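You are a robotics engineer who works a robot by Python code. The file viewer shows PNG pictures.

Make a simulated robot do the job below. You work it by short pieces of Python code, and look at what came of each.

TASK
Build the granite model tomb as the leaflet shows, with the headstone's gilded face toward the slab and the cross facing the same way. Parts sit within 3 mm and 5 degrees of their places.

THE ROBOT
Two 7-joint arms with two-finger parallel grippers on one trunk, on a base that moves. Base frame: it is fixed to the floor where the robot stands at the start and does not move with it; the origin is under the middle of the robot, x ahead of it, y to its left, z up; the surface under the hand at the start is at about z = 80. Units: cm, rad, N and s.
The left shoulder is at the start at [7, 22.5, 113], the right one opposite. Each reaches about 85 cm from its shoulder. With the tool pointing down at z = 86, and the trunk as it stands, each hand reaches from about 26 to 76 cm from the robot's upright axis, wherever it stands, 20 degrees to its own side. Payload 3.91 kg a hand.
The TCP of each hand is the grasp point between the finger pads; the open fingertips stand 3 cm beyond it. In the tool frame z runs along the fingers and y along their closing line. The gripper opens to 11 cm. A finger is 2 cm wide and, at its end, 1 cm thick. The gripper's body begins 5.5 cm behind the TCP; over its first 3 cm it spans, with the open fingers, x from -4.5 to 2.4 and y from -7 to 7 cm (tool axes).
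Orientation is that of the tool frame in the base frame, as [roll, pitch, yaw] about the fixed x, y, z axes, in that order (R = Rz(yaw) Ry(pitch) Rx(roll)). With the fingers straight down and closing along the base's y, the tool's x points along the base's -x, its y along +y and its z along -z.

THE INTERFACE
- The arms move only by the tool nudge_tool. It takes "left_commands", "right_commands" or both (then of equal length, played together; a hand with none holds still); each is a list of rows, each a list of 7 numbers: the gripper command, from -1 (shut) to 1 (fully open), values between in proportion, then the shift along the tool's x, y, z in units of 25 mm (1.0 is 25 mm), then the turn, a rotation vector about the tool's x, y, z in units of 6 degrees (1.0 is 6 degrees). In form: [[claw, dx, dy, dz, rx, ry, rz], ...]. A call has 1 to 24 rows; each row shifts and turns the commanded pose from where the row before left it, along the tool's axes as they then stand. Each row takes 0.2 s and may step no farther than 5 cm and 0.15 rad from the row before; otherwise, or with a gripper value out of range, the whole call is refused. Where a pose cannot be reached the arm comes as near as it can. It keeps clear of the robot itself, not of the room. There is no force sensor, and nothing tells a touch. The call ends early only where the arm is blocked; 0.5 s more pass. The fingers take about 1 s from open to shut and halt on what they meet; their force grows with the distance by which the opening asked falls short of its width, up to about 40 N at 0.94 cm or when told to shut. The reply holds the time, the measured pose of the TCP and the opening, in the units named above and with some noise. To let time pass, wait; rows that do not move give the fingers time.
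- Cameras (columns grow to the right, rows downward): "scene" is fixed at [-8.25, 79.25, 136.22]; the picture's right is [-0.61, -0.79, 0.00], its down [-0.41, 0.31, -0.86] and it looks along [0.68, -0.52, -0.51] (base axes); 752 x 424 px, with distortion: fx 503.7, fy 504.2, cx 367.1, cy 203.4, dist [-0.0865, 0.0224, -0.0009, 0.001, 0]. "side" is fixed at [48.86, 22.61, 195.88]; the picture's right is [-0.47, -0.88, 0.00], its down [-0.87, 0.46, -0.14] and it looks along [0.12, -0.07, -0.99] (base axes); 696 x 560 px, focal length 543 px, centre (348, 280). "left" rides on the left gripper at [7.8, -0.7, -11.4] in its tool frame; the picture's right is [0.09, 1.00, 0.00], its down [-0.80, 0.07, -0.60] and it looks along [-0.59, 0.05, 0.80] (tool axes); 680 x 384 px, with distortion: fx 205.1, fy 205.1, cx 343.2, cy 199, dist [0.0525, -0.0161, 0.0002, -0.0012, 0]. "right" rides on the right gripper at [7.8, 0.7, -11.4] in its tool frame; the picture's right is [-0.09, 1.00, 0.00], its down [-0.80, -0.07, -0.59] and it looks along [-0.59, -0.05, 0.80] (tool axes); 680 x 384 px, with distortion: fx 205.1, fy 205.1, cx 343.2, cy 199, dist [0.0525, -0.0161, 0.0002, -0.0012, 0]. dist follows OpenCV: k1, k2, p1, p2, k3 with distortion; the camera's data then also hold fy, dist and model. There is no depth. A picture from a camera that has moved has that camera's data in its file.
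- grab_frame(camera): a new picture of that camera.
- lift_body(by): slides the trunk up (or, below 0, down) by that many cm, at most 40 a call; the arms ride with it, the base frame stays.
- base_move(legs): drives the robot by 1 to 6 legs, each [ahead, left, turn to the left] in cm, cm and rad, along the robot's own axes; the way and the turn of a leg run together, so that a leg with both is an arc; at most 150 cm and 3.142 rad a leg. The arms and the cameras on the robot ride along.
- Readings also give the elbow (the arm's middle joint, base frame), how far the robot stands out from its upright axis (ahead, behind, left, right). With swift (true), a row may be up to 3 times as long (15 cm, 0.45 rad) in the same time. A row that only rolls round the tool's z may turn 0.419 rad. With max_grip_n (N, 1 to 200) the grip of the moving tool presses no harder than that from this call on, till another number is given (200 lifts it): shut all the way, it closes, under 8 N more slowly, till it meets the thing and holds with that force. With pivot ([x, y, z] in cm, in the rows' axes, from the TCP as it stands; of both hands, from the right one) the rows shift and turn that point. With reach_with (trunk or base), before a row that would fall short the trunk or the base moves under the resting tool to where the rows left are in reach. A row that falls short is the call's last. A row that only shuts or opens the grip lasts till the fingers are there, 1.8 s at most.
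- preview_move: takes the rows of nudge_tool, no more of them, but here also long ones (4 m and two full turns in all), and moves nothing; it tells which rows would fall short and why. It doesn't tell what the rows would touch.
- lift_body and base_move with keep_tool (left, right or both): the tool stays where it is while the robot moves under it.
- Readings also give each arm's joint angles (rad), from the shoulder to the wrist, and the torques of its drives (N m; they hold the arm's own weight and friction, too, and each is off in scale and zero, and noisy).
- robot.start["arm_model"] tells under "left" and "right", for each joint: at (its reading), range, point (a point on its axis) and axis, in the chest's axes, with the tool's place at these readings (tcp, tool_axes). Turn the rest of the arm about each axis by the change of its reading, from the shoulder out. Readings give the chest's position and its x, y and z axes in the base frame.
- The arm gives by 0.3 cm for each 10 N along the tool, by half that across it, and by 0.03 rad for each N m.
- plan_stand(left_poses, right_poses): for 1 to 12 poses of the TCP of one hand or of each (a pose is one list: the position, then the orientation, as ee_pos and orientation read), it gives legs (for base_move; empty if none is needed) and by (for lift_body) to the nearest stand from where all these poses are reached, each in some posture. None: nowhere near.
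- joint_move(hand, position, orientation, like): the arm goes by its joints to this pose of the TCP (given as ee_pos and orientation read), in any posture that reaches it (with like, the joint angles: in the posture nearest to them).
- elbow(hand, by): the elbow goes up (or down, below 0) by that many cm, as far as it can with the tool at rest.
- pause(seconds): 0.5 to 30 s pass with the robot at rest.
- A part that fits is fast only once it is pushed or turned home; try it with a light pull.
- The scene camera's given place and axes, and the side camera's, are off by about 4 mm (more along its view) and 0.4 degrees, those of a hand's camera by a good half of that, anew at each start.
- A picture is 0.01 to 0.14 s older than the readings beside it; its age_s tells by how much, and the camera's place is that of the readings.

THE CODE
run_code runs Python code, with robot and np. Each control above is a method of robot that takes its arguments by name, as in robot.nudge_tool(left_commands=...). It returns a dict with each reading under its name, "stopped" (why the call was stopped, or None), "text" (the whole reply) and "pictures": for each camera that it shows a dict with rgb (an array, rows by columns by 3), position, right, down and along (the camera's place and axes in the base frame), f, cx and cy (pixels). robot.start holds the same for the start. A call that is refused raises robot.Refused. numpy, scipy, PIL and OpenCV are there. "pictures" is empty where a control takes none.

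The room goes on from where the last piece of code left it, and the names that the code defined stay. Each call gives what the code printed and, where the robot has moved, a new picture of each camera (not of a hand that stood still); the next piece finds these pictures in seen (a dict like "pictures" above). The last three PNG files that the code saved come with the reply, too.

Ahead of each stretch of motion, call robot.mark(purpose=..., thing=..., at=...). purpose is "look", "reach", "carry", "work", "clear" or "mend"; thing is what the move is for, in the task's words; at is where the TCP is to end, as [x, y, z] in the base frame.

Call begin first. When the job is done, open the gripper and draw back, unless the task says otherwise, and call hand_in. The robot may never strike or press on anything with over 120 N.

Request:
begin()

```text
The code runs in /workdir/runs/start0.
clock: 0.0
left_ee_pos: [43.31, 27.3, 112.27]
left_orientation: [3.141, -0.001, -3.141]
left_opening: 10.98
left_joint angles: [-0.258, 2.534, 0.6, 1.812, -1.417, 0.916, 2.323]
left_joint torques: [9.93, 4.57, 5.55, -5.69, -0.05, 0.07, 0.02]
left_elbow: [15.07, 38.75, 137.36]
right_ee_pos: [40.8, -17.35, 104.53]
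right_orientation: [-3.141, -0.002, -3.141]
right_opening: 10.99
right_joint angles: [2.457, 0.721, -2.011, 2.033, -1.461, 0.651, 2.773]
right_joint torques: [10.52, -2.25, 5.67, -5.26, 0.02, -0.1, -0.04]
right_elbow: [22.8, -40.84, 130.63]
trunk travel left (down, up): [-62.5, 31.5]
robot x, y, heading: [-0.21, -0.19, -0.003]
stands out: [48.6, 26.5, 46.7, 48.4]
chest position: [0.4, -0.02, 113.06]
chest axes: [[1.0, 0.0, -0.0034], [0.0, 1.0, -0.0002], [0.0034, 0.0002, 1.0]]
at 0 s; pictures: scene, right, left, side
```

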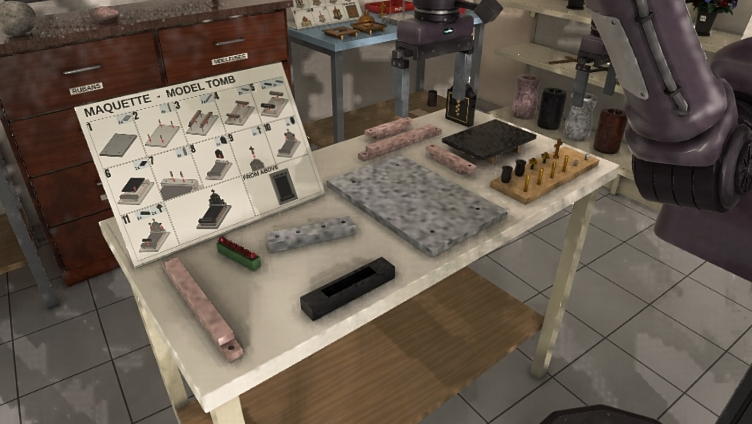

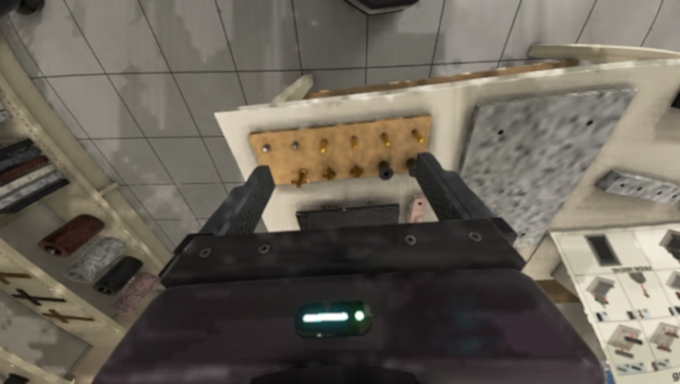

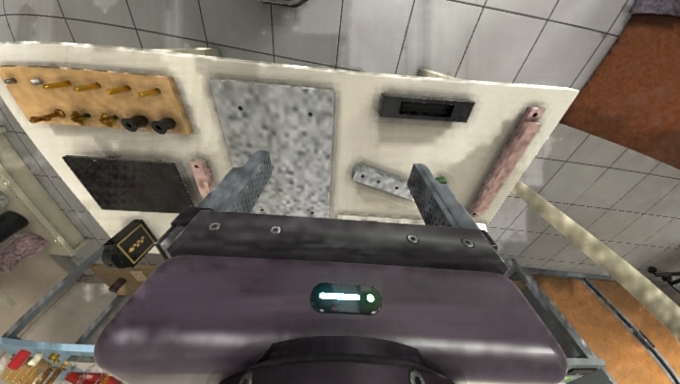

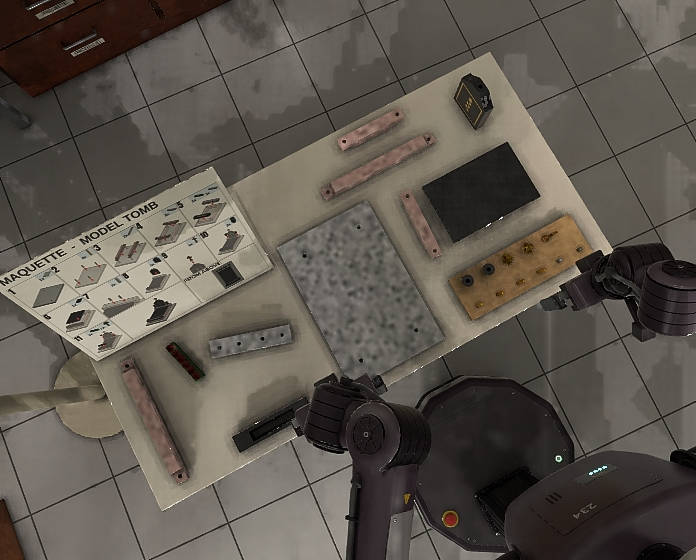

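```python
from PIL import Image
import cv2, os
print(robot.start.keys())
P=robot.start['pictures']
for k,v in P.items():
    print(k,{a:(b if a!='rgb' else b.shape) for a,b in v.items()})
def crop(img,box,s,name):
    im=Image.fromarray(img).crop(box); im=im.resize((im.width*s,im.height*s),Image.LANCZOS); im.save(name)
crop(P['scene']['rgb'],(70,55,335,275),5,'a.png')
crop(P['side']['rgb'],(0,160,280,370),5,'b.png')
print(robot.start['arm_model'])
print([m for m in dir(robot) if not m.startswith('_')])
```

```text
dict_keys(['stopped', 'text', 'clock', 'left_ee_pos', 'left_orientation', 'left_opening', 'left_joint angles', 'left_joint torques', 'left_elbow', 'right_ee_pos', 'right_orientation', 'right_opening', 'right_joint angles', 'right_joint torques', 'right_elbow', 'trunk travel left (down, up)', 'robot x, y, heading', 'stands out', 'chest position', 'chest axes', 'pictures', 'arm_model'])
scene {'position': array([ -8.25,  79.25, 136.22]), 'right': array([-0.608 , -0.7939,  0.    ]), 'down': array([-0.408 ,  0.3125, -0.8578]), 'along': array([ 0.681 , -0.5216, -0.5139]), 'f': 503.7, 'cx': 367.1, 'cy': 203.4, 'fy': 504.2, 'dist': array([-0.0865,  0.0224, -0.0009,  0.001 ,  0.    ]), 'model': 'radial', 'age_s': 0.047, 'rgb': (424, 752, 3)}
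right {'position': array([ 33.05, -16.82, 115.91]), 'right': array([ 8.860e-02,  9.961e-01, -8.000e-04]), 'down': array([ 0.8022, -0.0709,  0.5928]), 'along': array([ 0.5905, -0.0531, -0.8053]), 'f': 205.1, 'cx': 343.2, 'cy': 199.0, 'fy': 205.1, 'dist': array([ 0.0525, -0.0161,  0.0002, -0.0012,  0.    ]), 'model': 'radial', 'age_s': 0.035, 'rgb': (384, 680, 3)}
left {'position': array([ 35.66,  26.62, 123.86]), 'right': array([-8.790e-02,  9.961e-01,  6.000e-04]), 'down': array([0.8006, 0.0703, 0.5951]), 'along': array([ 0.5927,  0.0528, -0.8037]), 'f': 205.1, 'cx': 343.2, 'cy': 199.0, 'fy': 205.1, 'dist': array([ 0.0525, -0.0161,  0.0002, -0.0012,  0.    ]), 'model': 'radial', 'age_s': 0.033, 'rgb': (384, 680, 3)}
side {'position': array([ 48.86,  22.61, 195.88]), 'right': array([-0.4682, -0.8836,  0.    ]), 'down': array([-0.8749,  0.4636, -0.14  ]), 'along': array([ 0.1237, -0.0655, -0.9902]), 'f': 542.9, 'cx': 348.0, 'cy': 280.0, 'age_s': 0.029, 'rgb': (560, 696, 3)}
{'left': {'at': [-0.25848, 2.53352, 0.60057, 1.81148, -1.41773, 0.91682, 2.32251], 'range': [[-1.15192, 2.96706], [-0.40143, 2.56563], [-2.56563, 2.56563], [0.03491, 2.51327], [-1.46608, 1.46608], [-2.00713, 2.00713], [-3.00197, 3.00197]], 'point': [[6.62, 15.48, 0.04], [6.62, 22.48, 0.05], [8.48, 27.62, 7.19], [14.59, 38.69, 24.08], [38.35, 22.86, 23.16], [42.44, 27.21, 18.62], [42.48, 27.21, 13.13]], 'axis': [[0.0, -1.0, -0.0002], [0.9677, 0.0001, -0.2523], [-0.207, -0.5712, -0.7943], [0.4279, 0.6773, -0.5985], [-0.4108, -0.4442, -0.7962], [-0.7305, 0.683, -0.0041], [-0.0058, -0.0002, 1.0]], 'slides': [False, False, False, False, False, False, False], 'tcp': [42.56, 27.21, -0.37], 'tool_axes': [[-1.0, 0.0001, -0.0058], [0.0001, 1.0, 0.0002], [0.0058, 0.0002, -1.0]]}, 'right': {'at': [2.4576, 0.721, -2.01027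, 2.03383, -1.46154, 0.65083, 2.77263], 'range': [[-1.15192, 2.96706], [-0.40143, 2.56563], [-2.56563, 2.56563], [0.03491, 2.51327], [-1.46608, 1.46608], [-2.00713, 2.00713], [-3.00197, 3.00197]], 'point': [[6.62, -15.52, 0.04], [6.62, -22.52, 0.04], [10.87, -28.46, 5.29], [22.21, -40.97, 17.94], [35.69, -15.81, 16.75], [39.96, -17.45, 10.8], [39.99, -17.45, 5.3]], 'axis': [[0.0, -1.0, -0.0002], [0.7772, 0.0001, -0.6293], [0.4727, -0.6602, 0.5836], [-0.5266, 0.3194, 0.7878], [0.7385, -0.2871, 0.61], [0.3612, 0.9325, 0.0017], [0.0056, -0.0004, -1.0]], 'slides': [False, False, False, False, False, False, False], 'tcp': [40.06, -17.46, -8.2], 'tool_axes': [[-1.0, 0.0005, -0.0056], [0.0005, 1.0, -0.0004], [0.0056, -0.0004, -1.0]]}}
['Refused', 'start']
at 0 s; pictures: a.png, b.png
```

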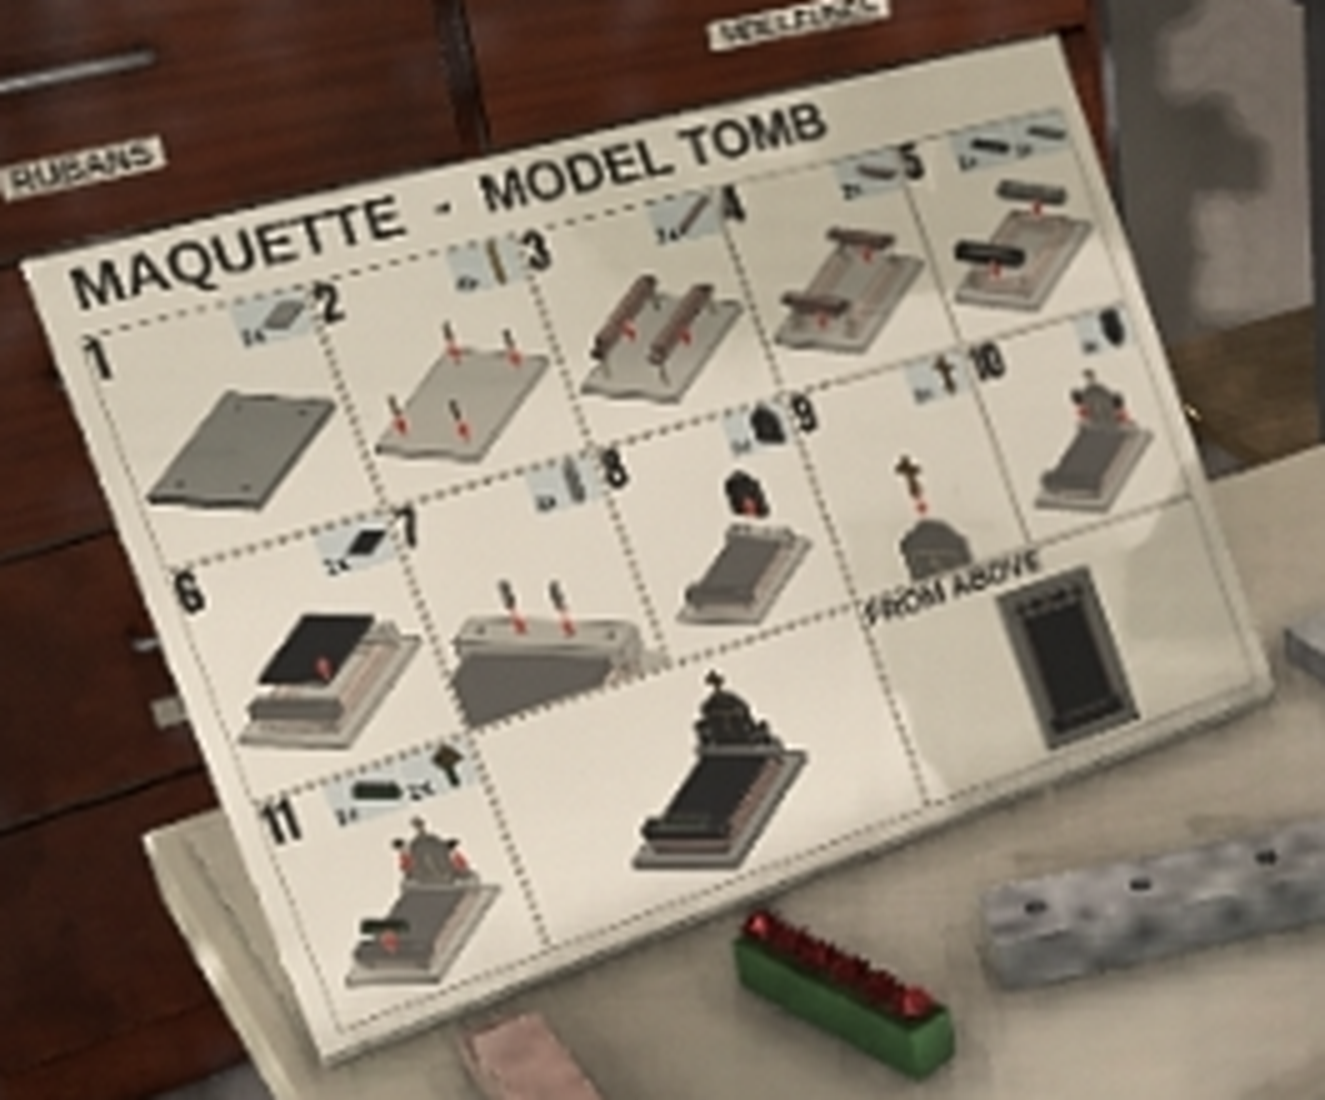

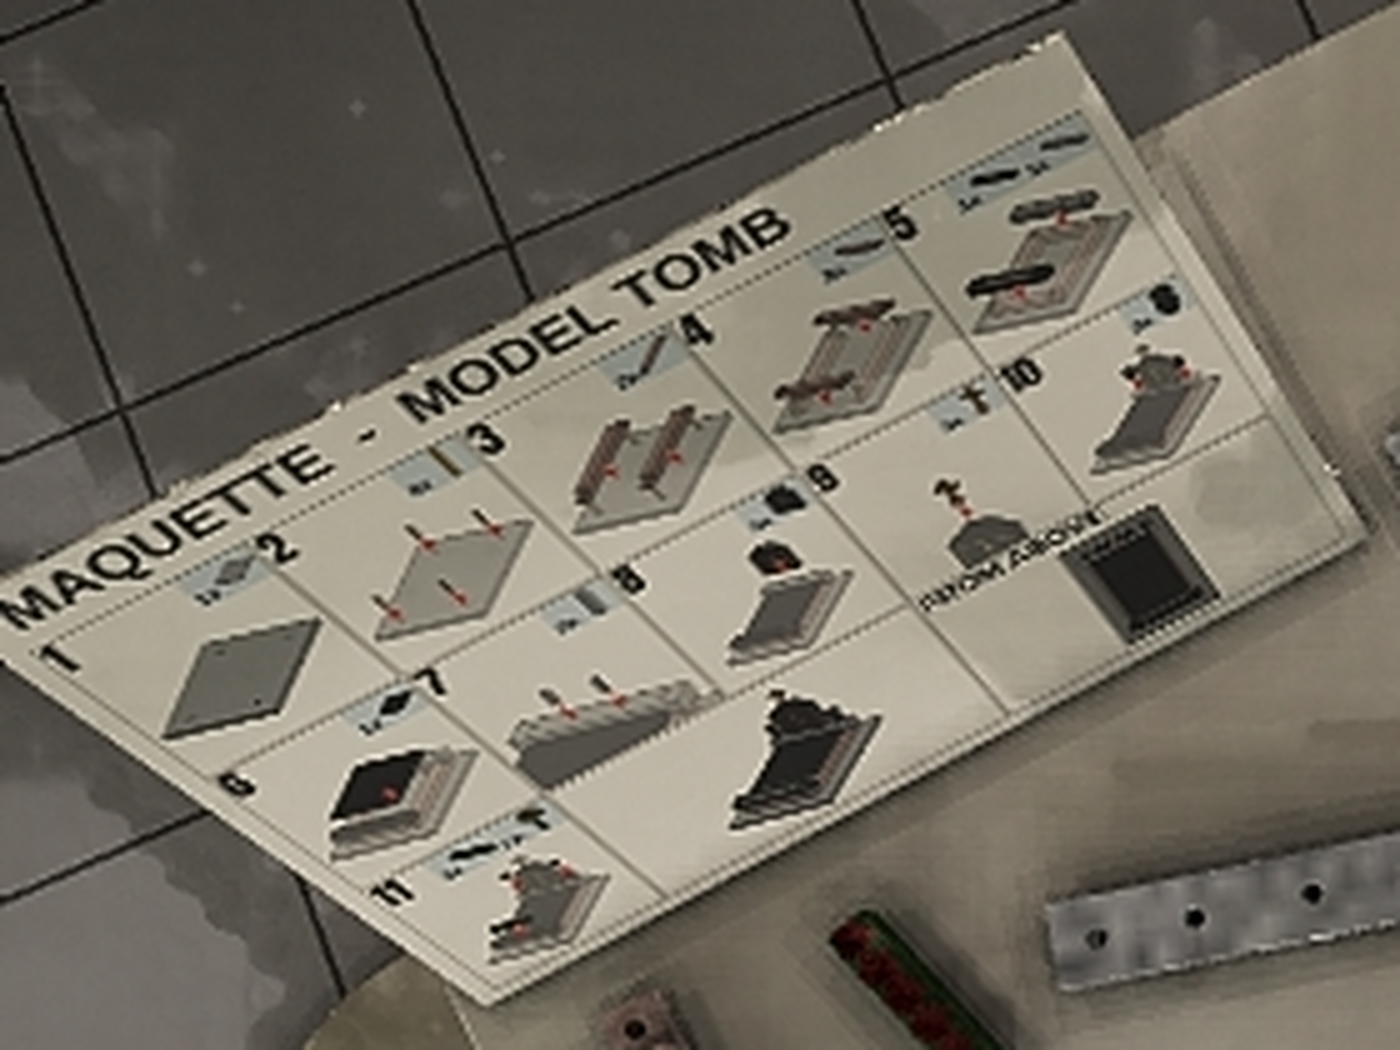

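```python
import time
def grab(cam,n=1):
    acc=None
    for i in range(n):
        r=robot.grab_frame(camera=cam)
        p=r['pictures'][cam]
        acc=p['rgb'].astype(float) if acc is None else acc+p['rgb']
    p=dict(p); p['avg']=acc/n; p['rgb']=np.clip(acc/n+0.5,0,255).astype(np.uint8); p['r']={k:v for k,v in r.items() if k!='pictures'}
    return p
t=time.time()
S0=grab('side',8); C0=grab('scene',8)
print(time.time()-t, S0['r']['clock'], C0['r']['clock'])
print(np.std(S0['avg']-P['side']['rgb']), np.std(C0['avg']-P['scene']['rgb']))
crop(S0['rgb'],(310,50,620,340),4,'a.png')
crop(C0['rgb'],(320,80,630,270),5,'b.png')
crop(C0['rgb'],(140,190,420,380),5,'c.png')
```

```text
Traceback (most recent call last):
  File "code2", line 13, in <module>
    print(time.time()-t, S0['r']['clock'], C0['r']['clock'])
                         ~~~~~~~^^^^^^^^^
KeyError: 'clock'
at 0 s; pictures: none, as the robot has not moved
```

```python
print(S0['r'])
print(np.std(S0['avg']-P['side']['rgb']), np.std(C0['avg']-P['scene']['rgb']))
crop(S0['rgb'],(310,50,620,340),4,'a.png')
crop(C0['rgb'],(320,80,630,270),5,'b.png')
crop(C0['rgb'],(140,190,420,380),5,'c.png')
```

```text
{'stopped': None, 'text': 'taken', 'taken': ''}
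0.8106447036863079 0.8162384369009291
at 0 s; pictures: a.png, b.png, c.png
```

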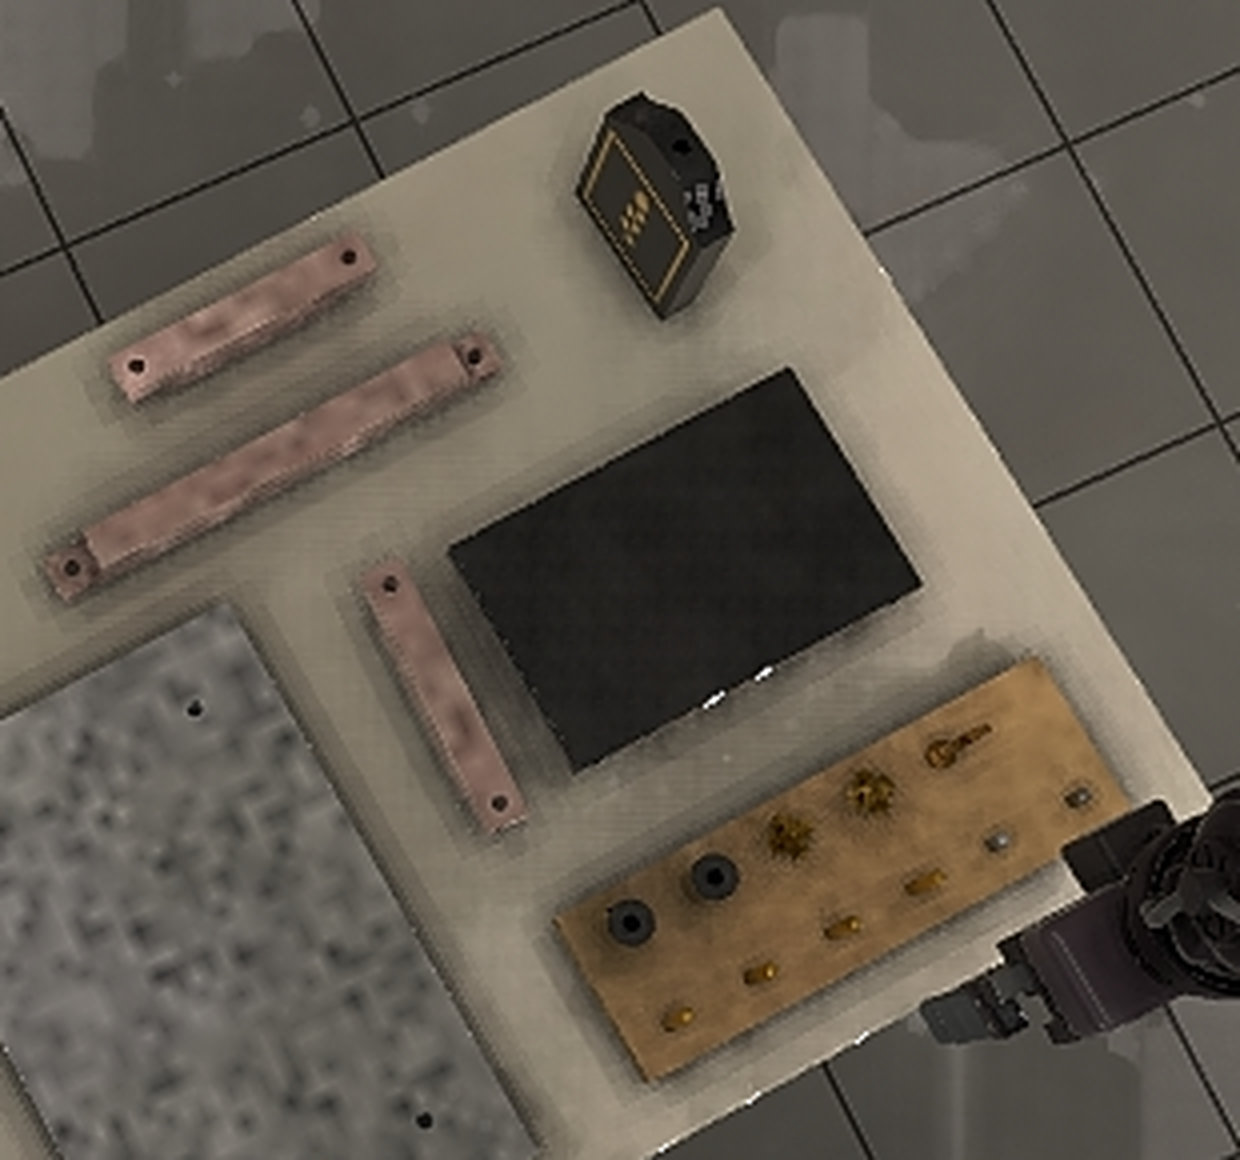

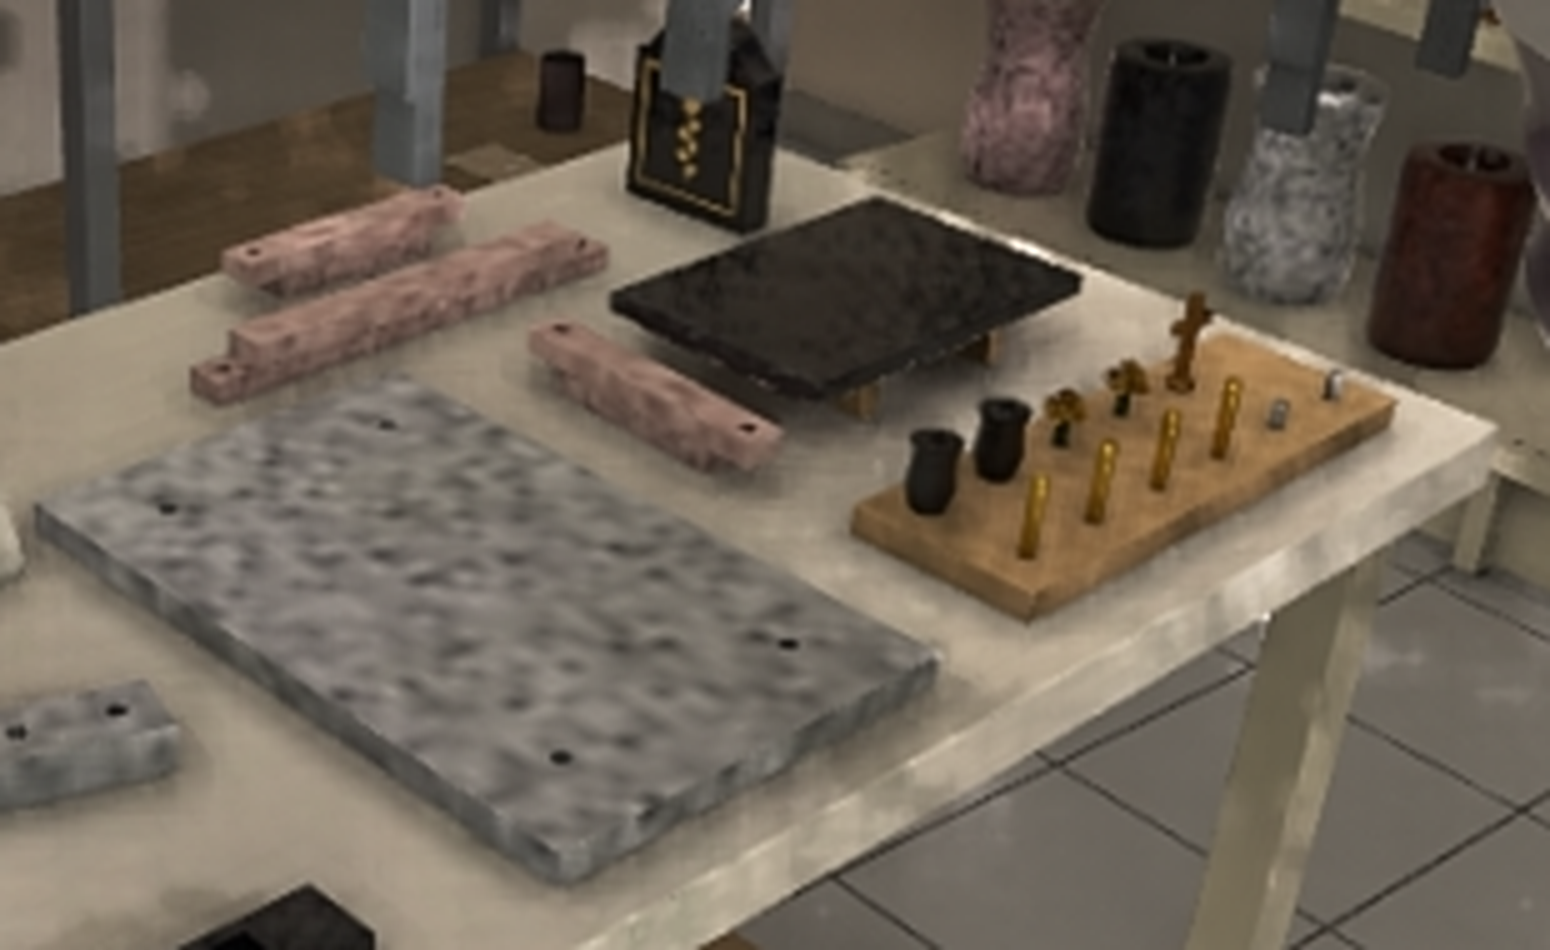

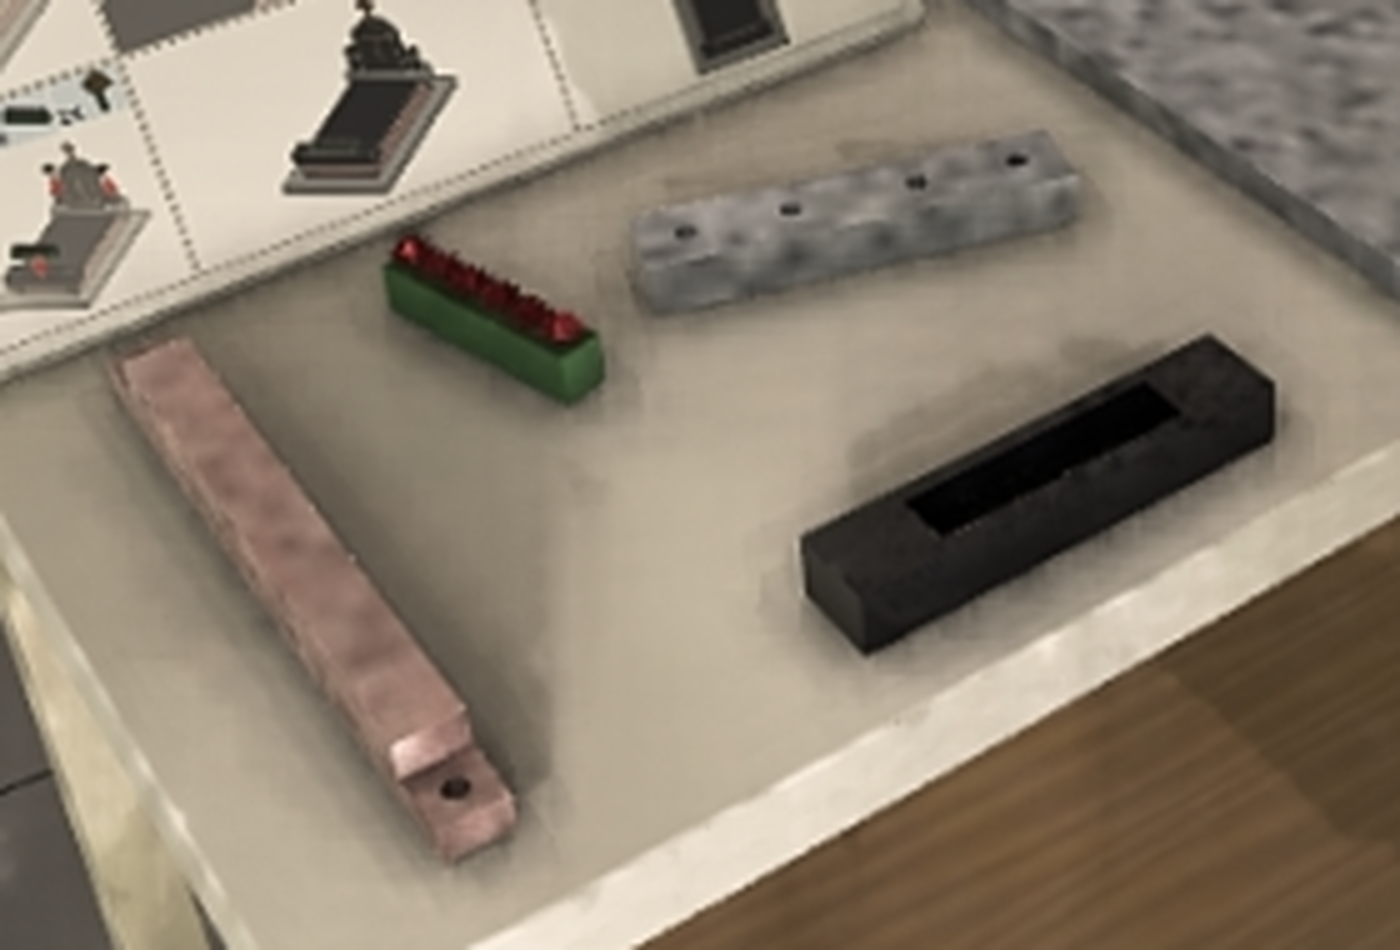

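```python
from scipy.spatial.transform import Rotation as Ro
from scipy.optimize import least_squares
from PIL import ImageDraw
np.set_printoptions(precision=3,suppress=True,linewidth=150)
def Kd(c):
    K=np.array([[c['f'],0,c['cx']],[0,c.get('fy',c['f']),c['cy']],[0,0,1.]])
    d=np.array(c.get('dist',np.zeros(5)),float)
    return K,d
def Rc(c):
    M=np.array([c['right'],c['down'],c['along']],float)
    u,s,vt=np.linalg.svd(M); return u@vt
def proj(c,X):
    X=np.atleast_2d(np.array(X,float)); K,d=Kd(c)
    Y=(X-c['position'])@Rc(c).T
    x=Y[:,0]/Y[:,2]; y=Y[:,1]/Y[:,2]; r2=x*x+y*y
    k=1+d[0]*r2+d[1]*r2**2+d[4]*r2**3
    xd=x*k+2*d[2]*x*y+d[3]*(r2+2*x*x); yd=y*k+d[2]*(r2+2*y*y)+2*d[3]*x*y
    return np.stack([K[0,0]*xd+K[0,2],K[1,1]*yd+K[1,2]],1)
def ray(c,uv):
    K,d=Kd(c); uv=np.atleast_2d(np.array(uv,float))
    n=cv2.undistortPointsIter(uv.reshape(-1,1,2),K,d,None,None,(3,100,1e-10)).reshape(-1,2)
    v=np.c_[n,np.ones(len(n))]@Rc(c); return v/np.linalg.norm(v,axis=1,keepdims=True)
def onz(c,uv,z):
    v=ray(c,uv); t=(z-c['position'][2])/v[:,2]; return c['position']+v*t[:,None]
def tri(obs):
    A=np.zeros((3,3)); b=np.zeros(3)
    for c,uv in obs:
        v=ray(c,uv)[0]; M=np.eye(3)-np.outer(v,v); A+=M; b+=M@c['position']
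    X=np.linalg.solve(A,b)
    r=least_squares(lambda X:np.concatenate([proj(c,X)[0]-uv for c,uv in obs]),X)
    return r.x,r.fun
def zoom(c,box,s,name,pts=None,gam=1.0,grid=10,lines=None):
    img=c['avg'] if 'avg' in c else c['rgb'].astype(float)
    img=np.clip(255*(img/255)**gam,0,255).astype(np.uint8)
    im=Image.fromarray(img).crop(box); im=im.resize((im.width*s,im.height*s),Image.BICUBIC)
    d=ImageDraw.Draw(im)
    f=lambda u,v:((u-box[0]+0.5)*s,(v-box[1]+0.5)*s)
    if grid:
        for u in range((box[0]//grid+1)*grid,box[2],grid):
            x,_=f(u,0); d.line([x,0,x,8],fill=(0,255,255)); d.text((x+2,8),str(u),fill=(0,255,255))
        for v in range((box[1]//grid+1)*grid,box[3],grid):
            _,y=f(0,v); d.line([0,y,8,y],fill=(0,255,255)); d.text((10,y-5),str(v),fill=(0,255,255))
    if pts is not None:
        for u,v in pts:
            x,y=f(u,v); d.line([x-4,y,x+4,y],fill=(0,255,0)); d.line([x,y-4,x,y+4],fill=(0,255,0))
    if lines is not None:
        for L in lines:
            d.line([f(u,v) for u,v in L],fill=(0,255,0))
    if name: im.save(name)
    return im
L0=grab('left',8); R0=grab('right',8)
zoom(R0,(230,90,470,240),6,'a.png',gam=0.8)
zoom(L0,(0,50,340,270),4,'b.png',gam=0.8,grid=20)
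zoom(L0,(330,70,590,240),5,'c.png',gam=0.8,grid=20)
```

```text
at 0 s; pictures: a.png, b.png, c.png
```

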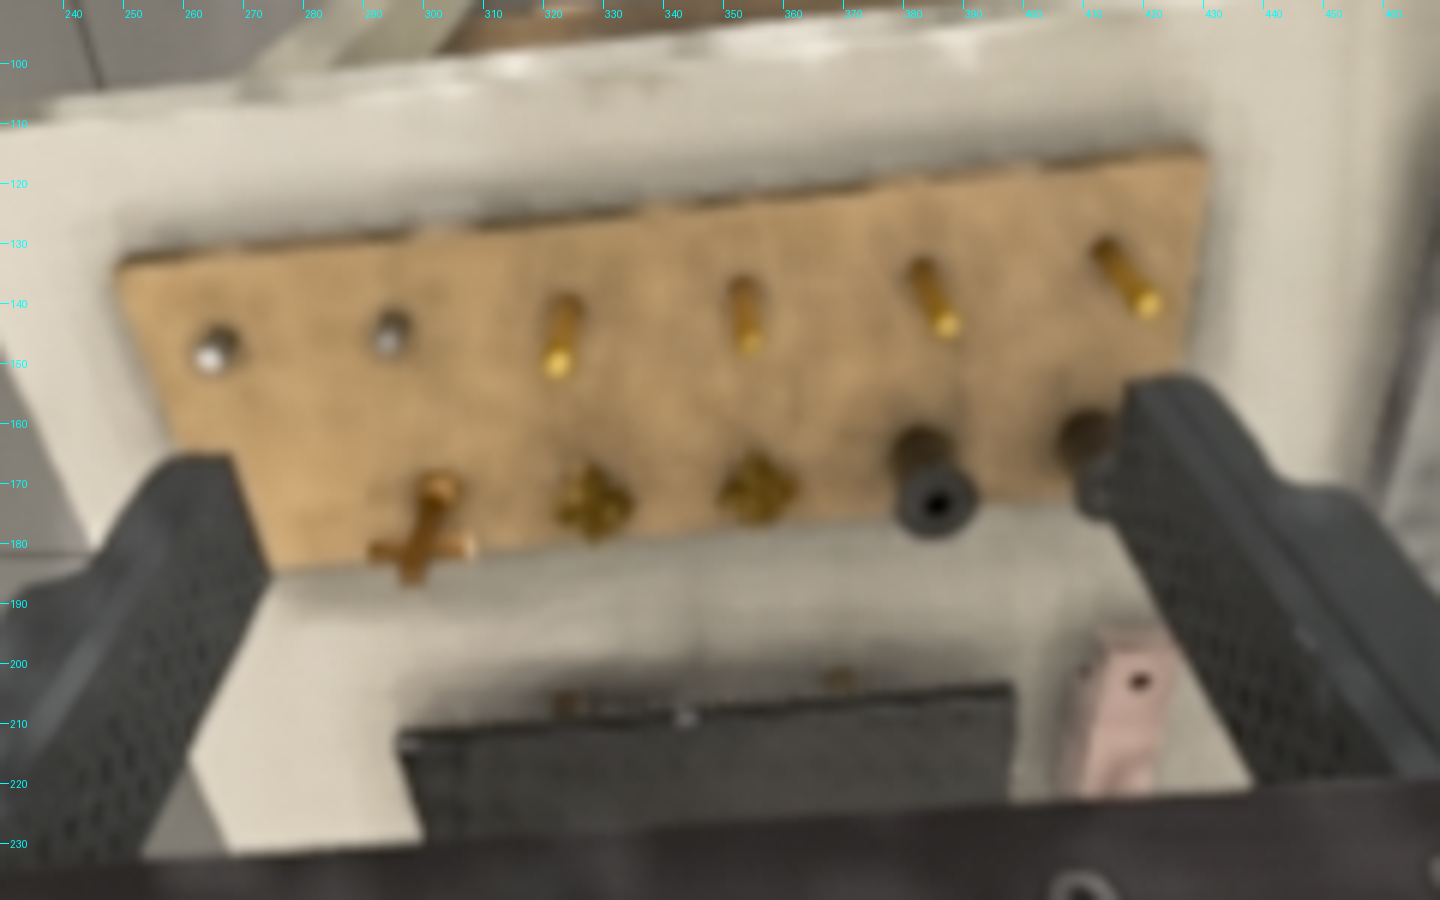

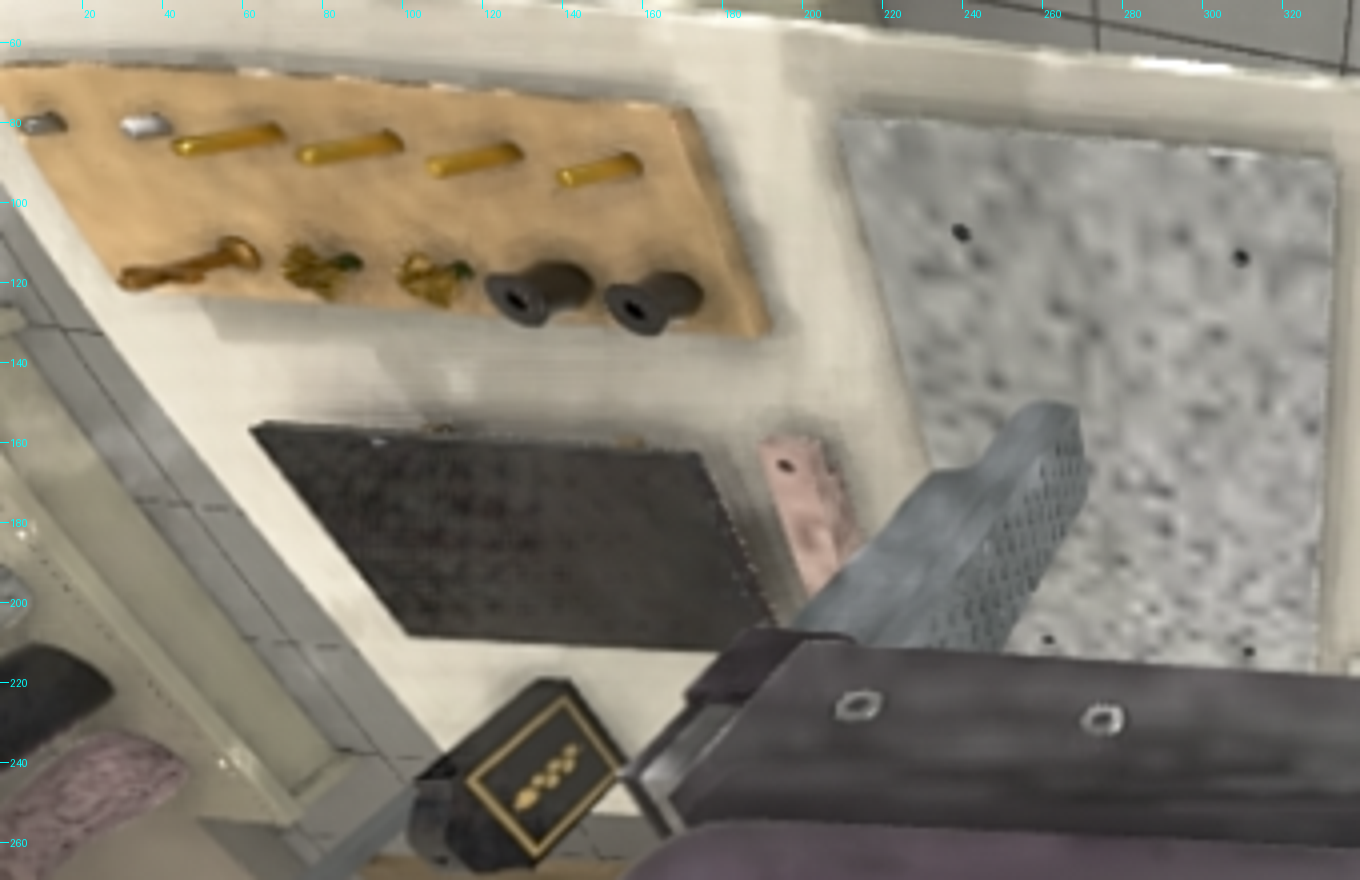

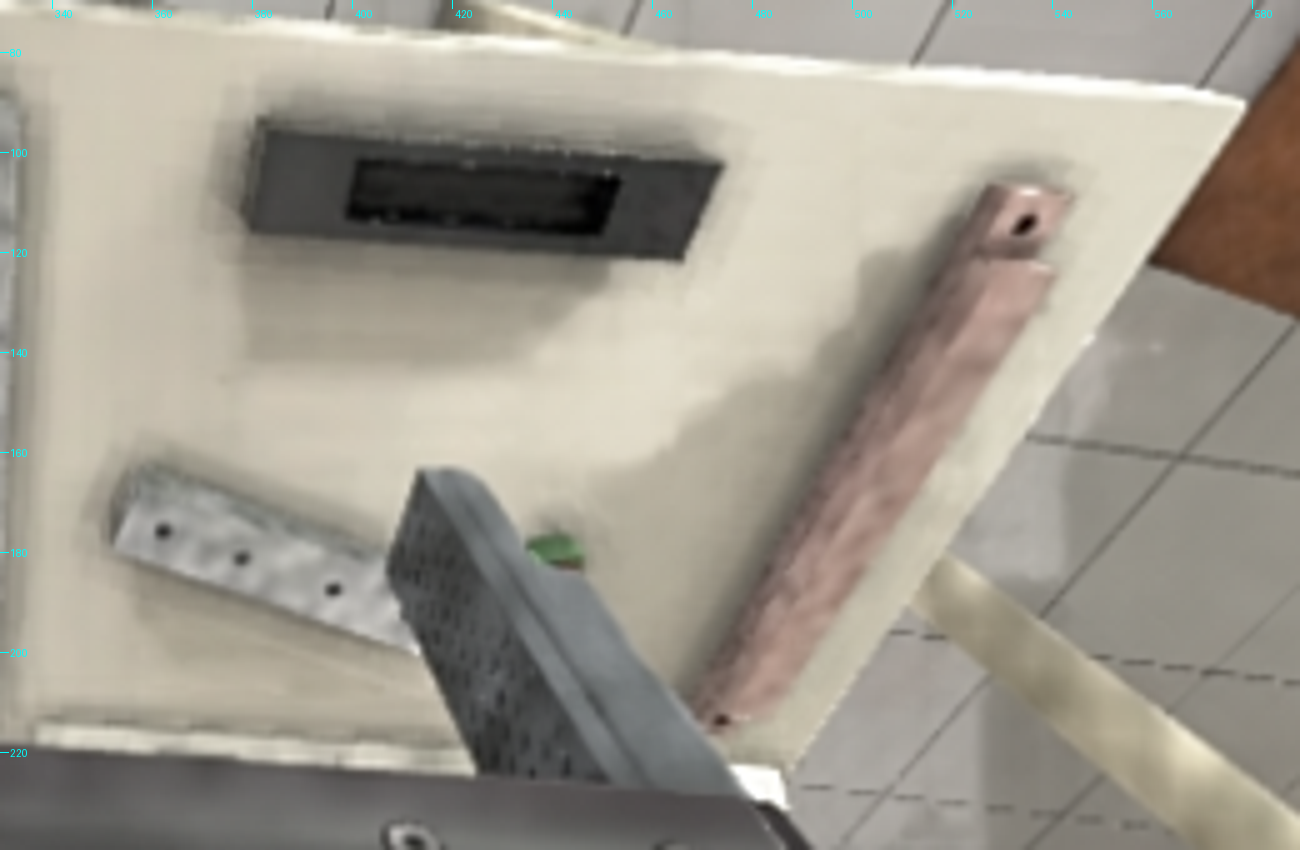

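```python
def grab(cam,n=1):
    acc=None; ps=[]
    for i in range(n):
        p=robot.grab_frame(camera=cam)['pictures'][cam]; ps.append([p[k] for k in('position','right','down','along')])
        acc=p['rgb'].astype(float) if acc is None else acc+p['rgb']
    p=dict(p); p['avg']=acc/n; p['rgb']=np.clip(acc/n+0.5,0,255).astype(np.uint8)
    m=np.mean(ps,0); p['sd']=np.std(ps,0)
    for i,k in enumerate(('position','right','down','along')): p[k]=m[i]
    return p
L0=grab('left',10); R0=grab('right',10)
print(L0['position'],L0['sd'],R0['position'],R0['sd'])
def blob(c,uv,r=3.0,sign=1,it=3):
    g=(c['avg'] if 'avg' in c else c['rgb'].astype(float)).mean(2)*sign
    u,v=uv; R=int(np.ceil(r+3))
    for k in range(it):
        ui,vi=int(round(u)),int(round(v))
        yy,xx=np.mgrid[vi-R:vi+R+1,ui-R:ui+R+1]; p=g[yy,xx]; d=np.hypot(xx-u,yy-v)
        bg=np.percentile(p[(d>r)&(d<=r+1.5)],35); mn=p[d<=r].min()
        w=np.clip(bg-0.2*(bg-mn)-p,0,None)*(d<=r)
        u,v=(w*xx).sum()/w.sum(),(w*yy).sum()/w.sum()
    return np.array([u,v])
cams=dict(S=S0,C=C0,L=L0,R=R0)
g={'hNR':dict(S=(416,330),C=(477.5,208.5),L=(240,107.5),R=(500,132)),
'hNL':dict(S=(361,361),C=(432,231),L=(310,114),R=(590,122)),
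'hFR':dict(S=(358.5,227),C=(397,164.5),L=(261.5,209)),
'hFL':dict(S=(304,256),C=(353,181),L=(311.5,212)),
'p1':dict(S=(285,333),C=(343,222),L=(362,176)),
'p2':dict(S=(262,338.5),C=(323,226),L=(378,181)),
'p3':dict(S=(238,343),C=(298,231.5),L=(396,187.5)),
'p4':dict(S=(219,347),C=(277,236)),
'k1n':dict(S=(180,476),C=(231,347.5),L=(534.5,114)),
'k1f':dict(S=(127,365),L=(474,213.5)),
'k2l':dict(S=(327.5,191.5),C=(364,153.5)),
'k2r':dict(S=(428,139),C=(436,128)),
's1n':dict(S=(434.5,250.5),C=(469.5,165),L=(196,166),R=(419.5,203)),
's1f':dict(S=(407,195.5),C=(432,145)),
's2l':dict(S=(343.5,141),C=(370,130)),
's2r':dict(S=(397,114),C=(407.5,119)),
}
OB={}
for n,o in g.items():
    OB[n]={k:blob(cams[k],uv,2.6) for k,uv in o.items()}
    X,e=tri([(cams[k],uv) for k,uv in OB[n].items()])
    print(n,X,e,{k:(OB[n][k]-o[k]).round(1) for k in o})
```

```text
[ 35.66  26.62 123.86] [[0. 0. 0.]
 [0. 0. 0.]
 [0. 0. 0.]
 [0. 0. 0.]] [ 33.05 -16.82 115.91] [[0. 0. 0.]
 [0. 0. 0.]
 [0. 0. 0.]
 [0. 0. 0.]]
hNR [47.144  7.818 81.936] [-1.363  0.849  2.265  3.01  -1.582  0.665  0.76   2.439] {'S': array([-0.3, -0.2]), 'C': array([-0.3, -0.1]), 'L': array([-0.1,  0.4]), 'R': array([ 0.3, -0.2])}
hNL [46.917 20.924 81.997] [-1.04   1.289  2.296  2.658 -1.293  0.801  0.639  2.492] {'S': array([-0.4, -1. ]), 'C': array([-0.2,  0.1]), 'L': array([-0.2, -0.2]), 'R': array([-0.5,  0.4])}
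hFR [72.228  8.185 82.362] [-1.805  0.45   1.814  1.683 -1.273  2.08 ] {'S': array([-0.3,  0. ]), 'C': array([-0.2, -0.1]), 'L': array([0.2, 0.5])}
hFL [72.132 21.196 82.34 ] [-1.491  0.459  1.673  1.301 -0.885  1.867] {'S': array([ 0.1, -0.6]), 'C': array([-0., -0.]), 'L': array([0.1, 0.6])}
p1 [59.38  32.979 82.876] [-1.568  0.613  1.743  0.919 -0.673  1.612] {'S': array([-3.4,  1.5]), 'C': array([-0.3, -0.4]), 'L': array([ 0.2, -0.1])}
p2 [60.541 36.87  82.798] [-1.257  0.748  1.433  0.908 -0.712  1.697] {'S': array([ 0.1, -0.3]), 'C': array([-0. ,  0.1]), 'L': array([-0.1,  0.2])}
p3 [61.952 41.642 82.732] [-1.376  0.584  1.637  0.935 -0.491  1.667] {'S': array([0.6, 0.2]), 'C': array([-0.5,  0. ]), 'L': array([ 0.2, -0. ])}
p4 [63.245 45.513 82.772] [-1.468 -0.219  1.341  0.236] {'S': array([0.1, 0.3]), 'C': array([-0.6,  0. ])}
k1n [43.677 64.009 81.859] [-0.821  1.062  0.859  0.282 -0.398  0.994] {'S': array([-0.4, -0.4]), 'C': array([-0.4, -0.2]), 'L': array([0. , 0.6])}
k1f [68.712 64.247 81.655] [-0.287  0.713 -0.802  0.382] {'S': array([-0.5,  0.5]), 'L': array([-0.3,  0.1])}
k2l [82.34  10.215 82.503] [-1.435 -0.332  1.692  0.198] {'S': array([0.1, 0.1]), 'C': array([ 0.3, -0.4])}
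k2r [ 82.563 -14.766  82.639] [-1.217 -0.38   1.597  0.086] {'S': array([ 0.1, -0.2]), 'C': array([-0.,  1.])}
s1n [60.055 -3.636 83.027] [-1.503  0.45   2.041  3.418 -1.527  1.273  0.483  1.998] {'S': array([-0.1, -0.1]), 'C': array([-0.4,  0. ]), 'L': array([-0.1,  0. ]), 'R': array([0.1, 0.1])}
s1f [73.195 -4.129 84.   ] [-1.536 -0.474  1.88   0.108] {'S': array([0. , 0.3]), 'C': array([-0.1,  0.3])}
s2l [90.31   2.092 83.971] [-1.65  -0.388  2.085  0.238] {'S': array([ 0.2, -0. ]), 'C': array([0., 0.])}
code5:21: RuntimeWarning: invalid value encountered in scalar divide
  u,v=(w*xx).sum()/w.sum(),(w*yy).sum()/w.sum()
Traceback (most recent call last):
  File "code5", line 43, in <module>
    OB[n]={k:blob(cams[k],uv,2.6) for k,uv in o.items()}
             ~~~~^^^^^^^^^^^^^^^^
  File "code5", line 17, in blob
    ui,vi=int(round(u)),int(round(v))
              ~~~~~^^^
ValueError: cannot convert float NaN to integer
at 0 s; pictures: none, as the robot has not moved
```

```python
zoom(S0,(385,60,560,260),7,'a.png',gam=0.7)
zoom(C0,(355,80,545,180),8,'b.png',gam=0.7)
zoom(C0,(480,125,610,215),11,'c.png',gam=0.7)
```

```text
at 0 s; pictures: a.png, b.png, c.png
```

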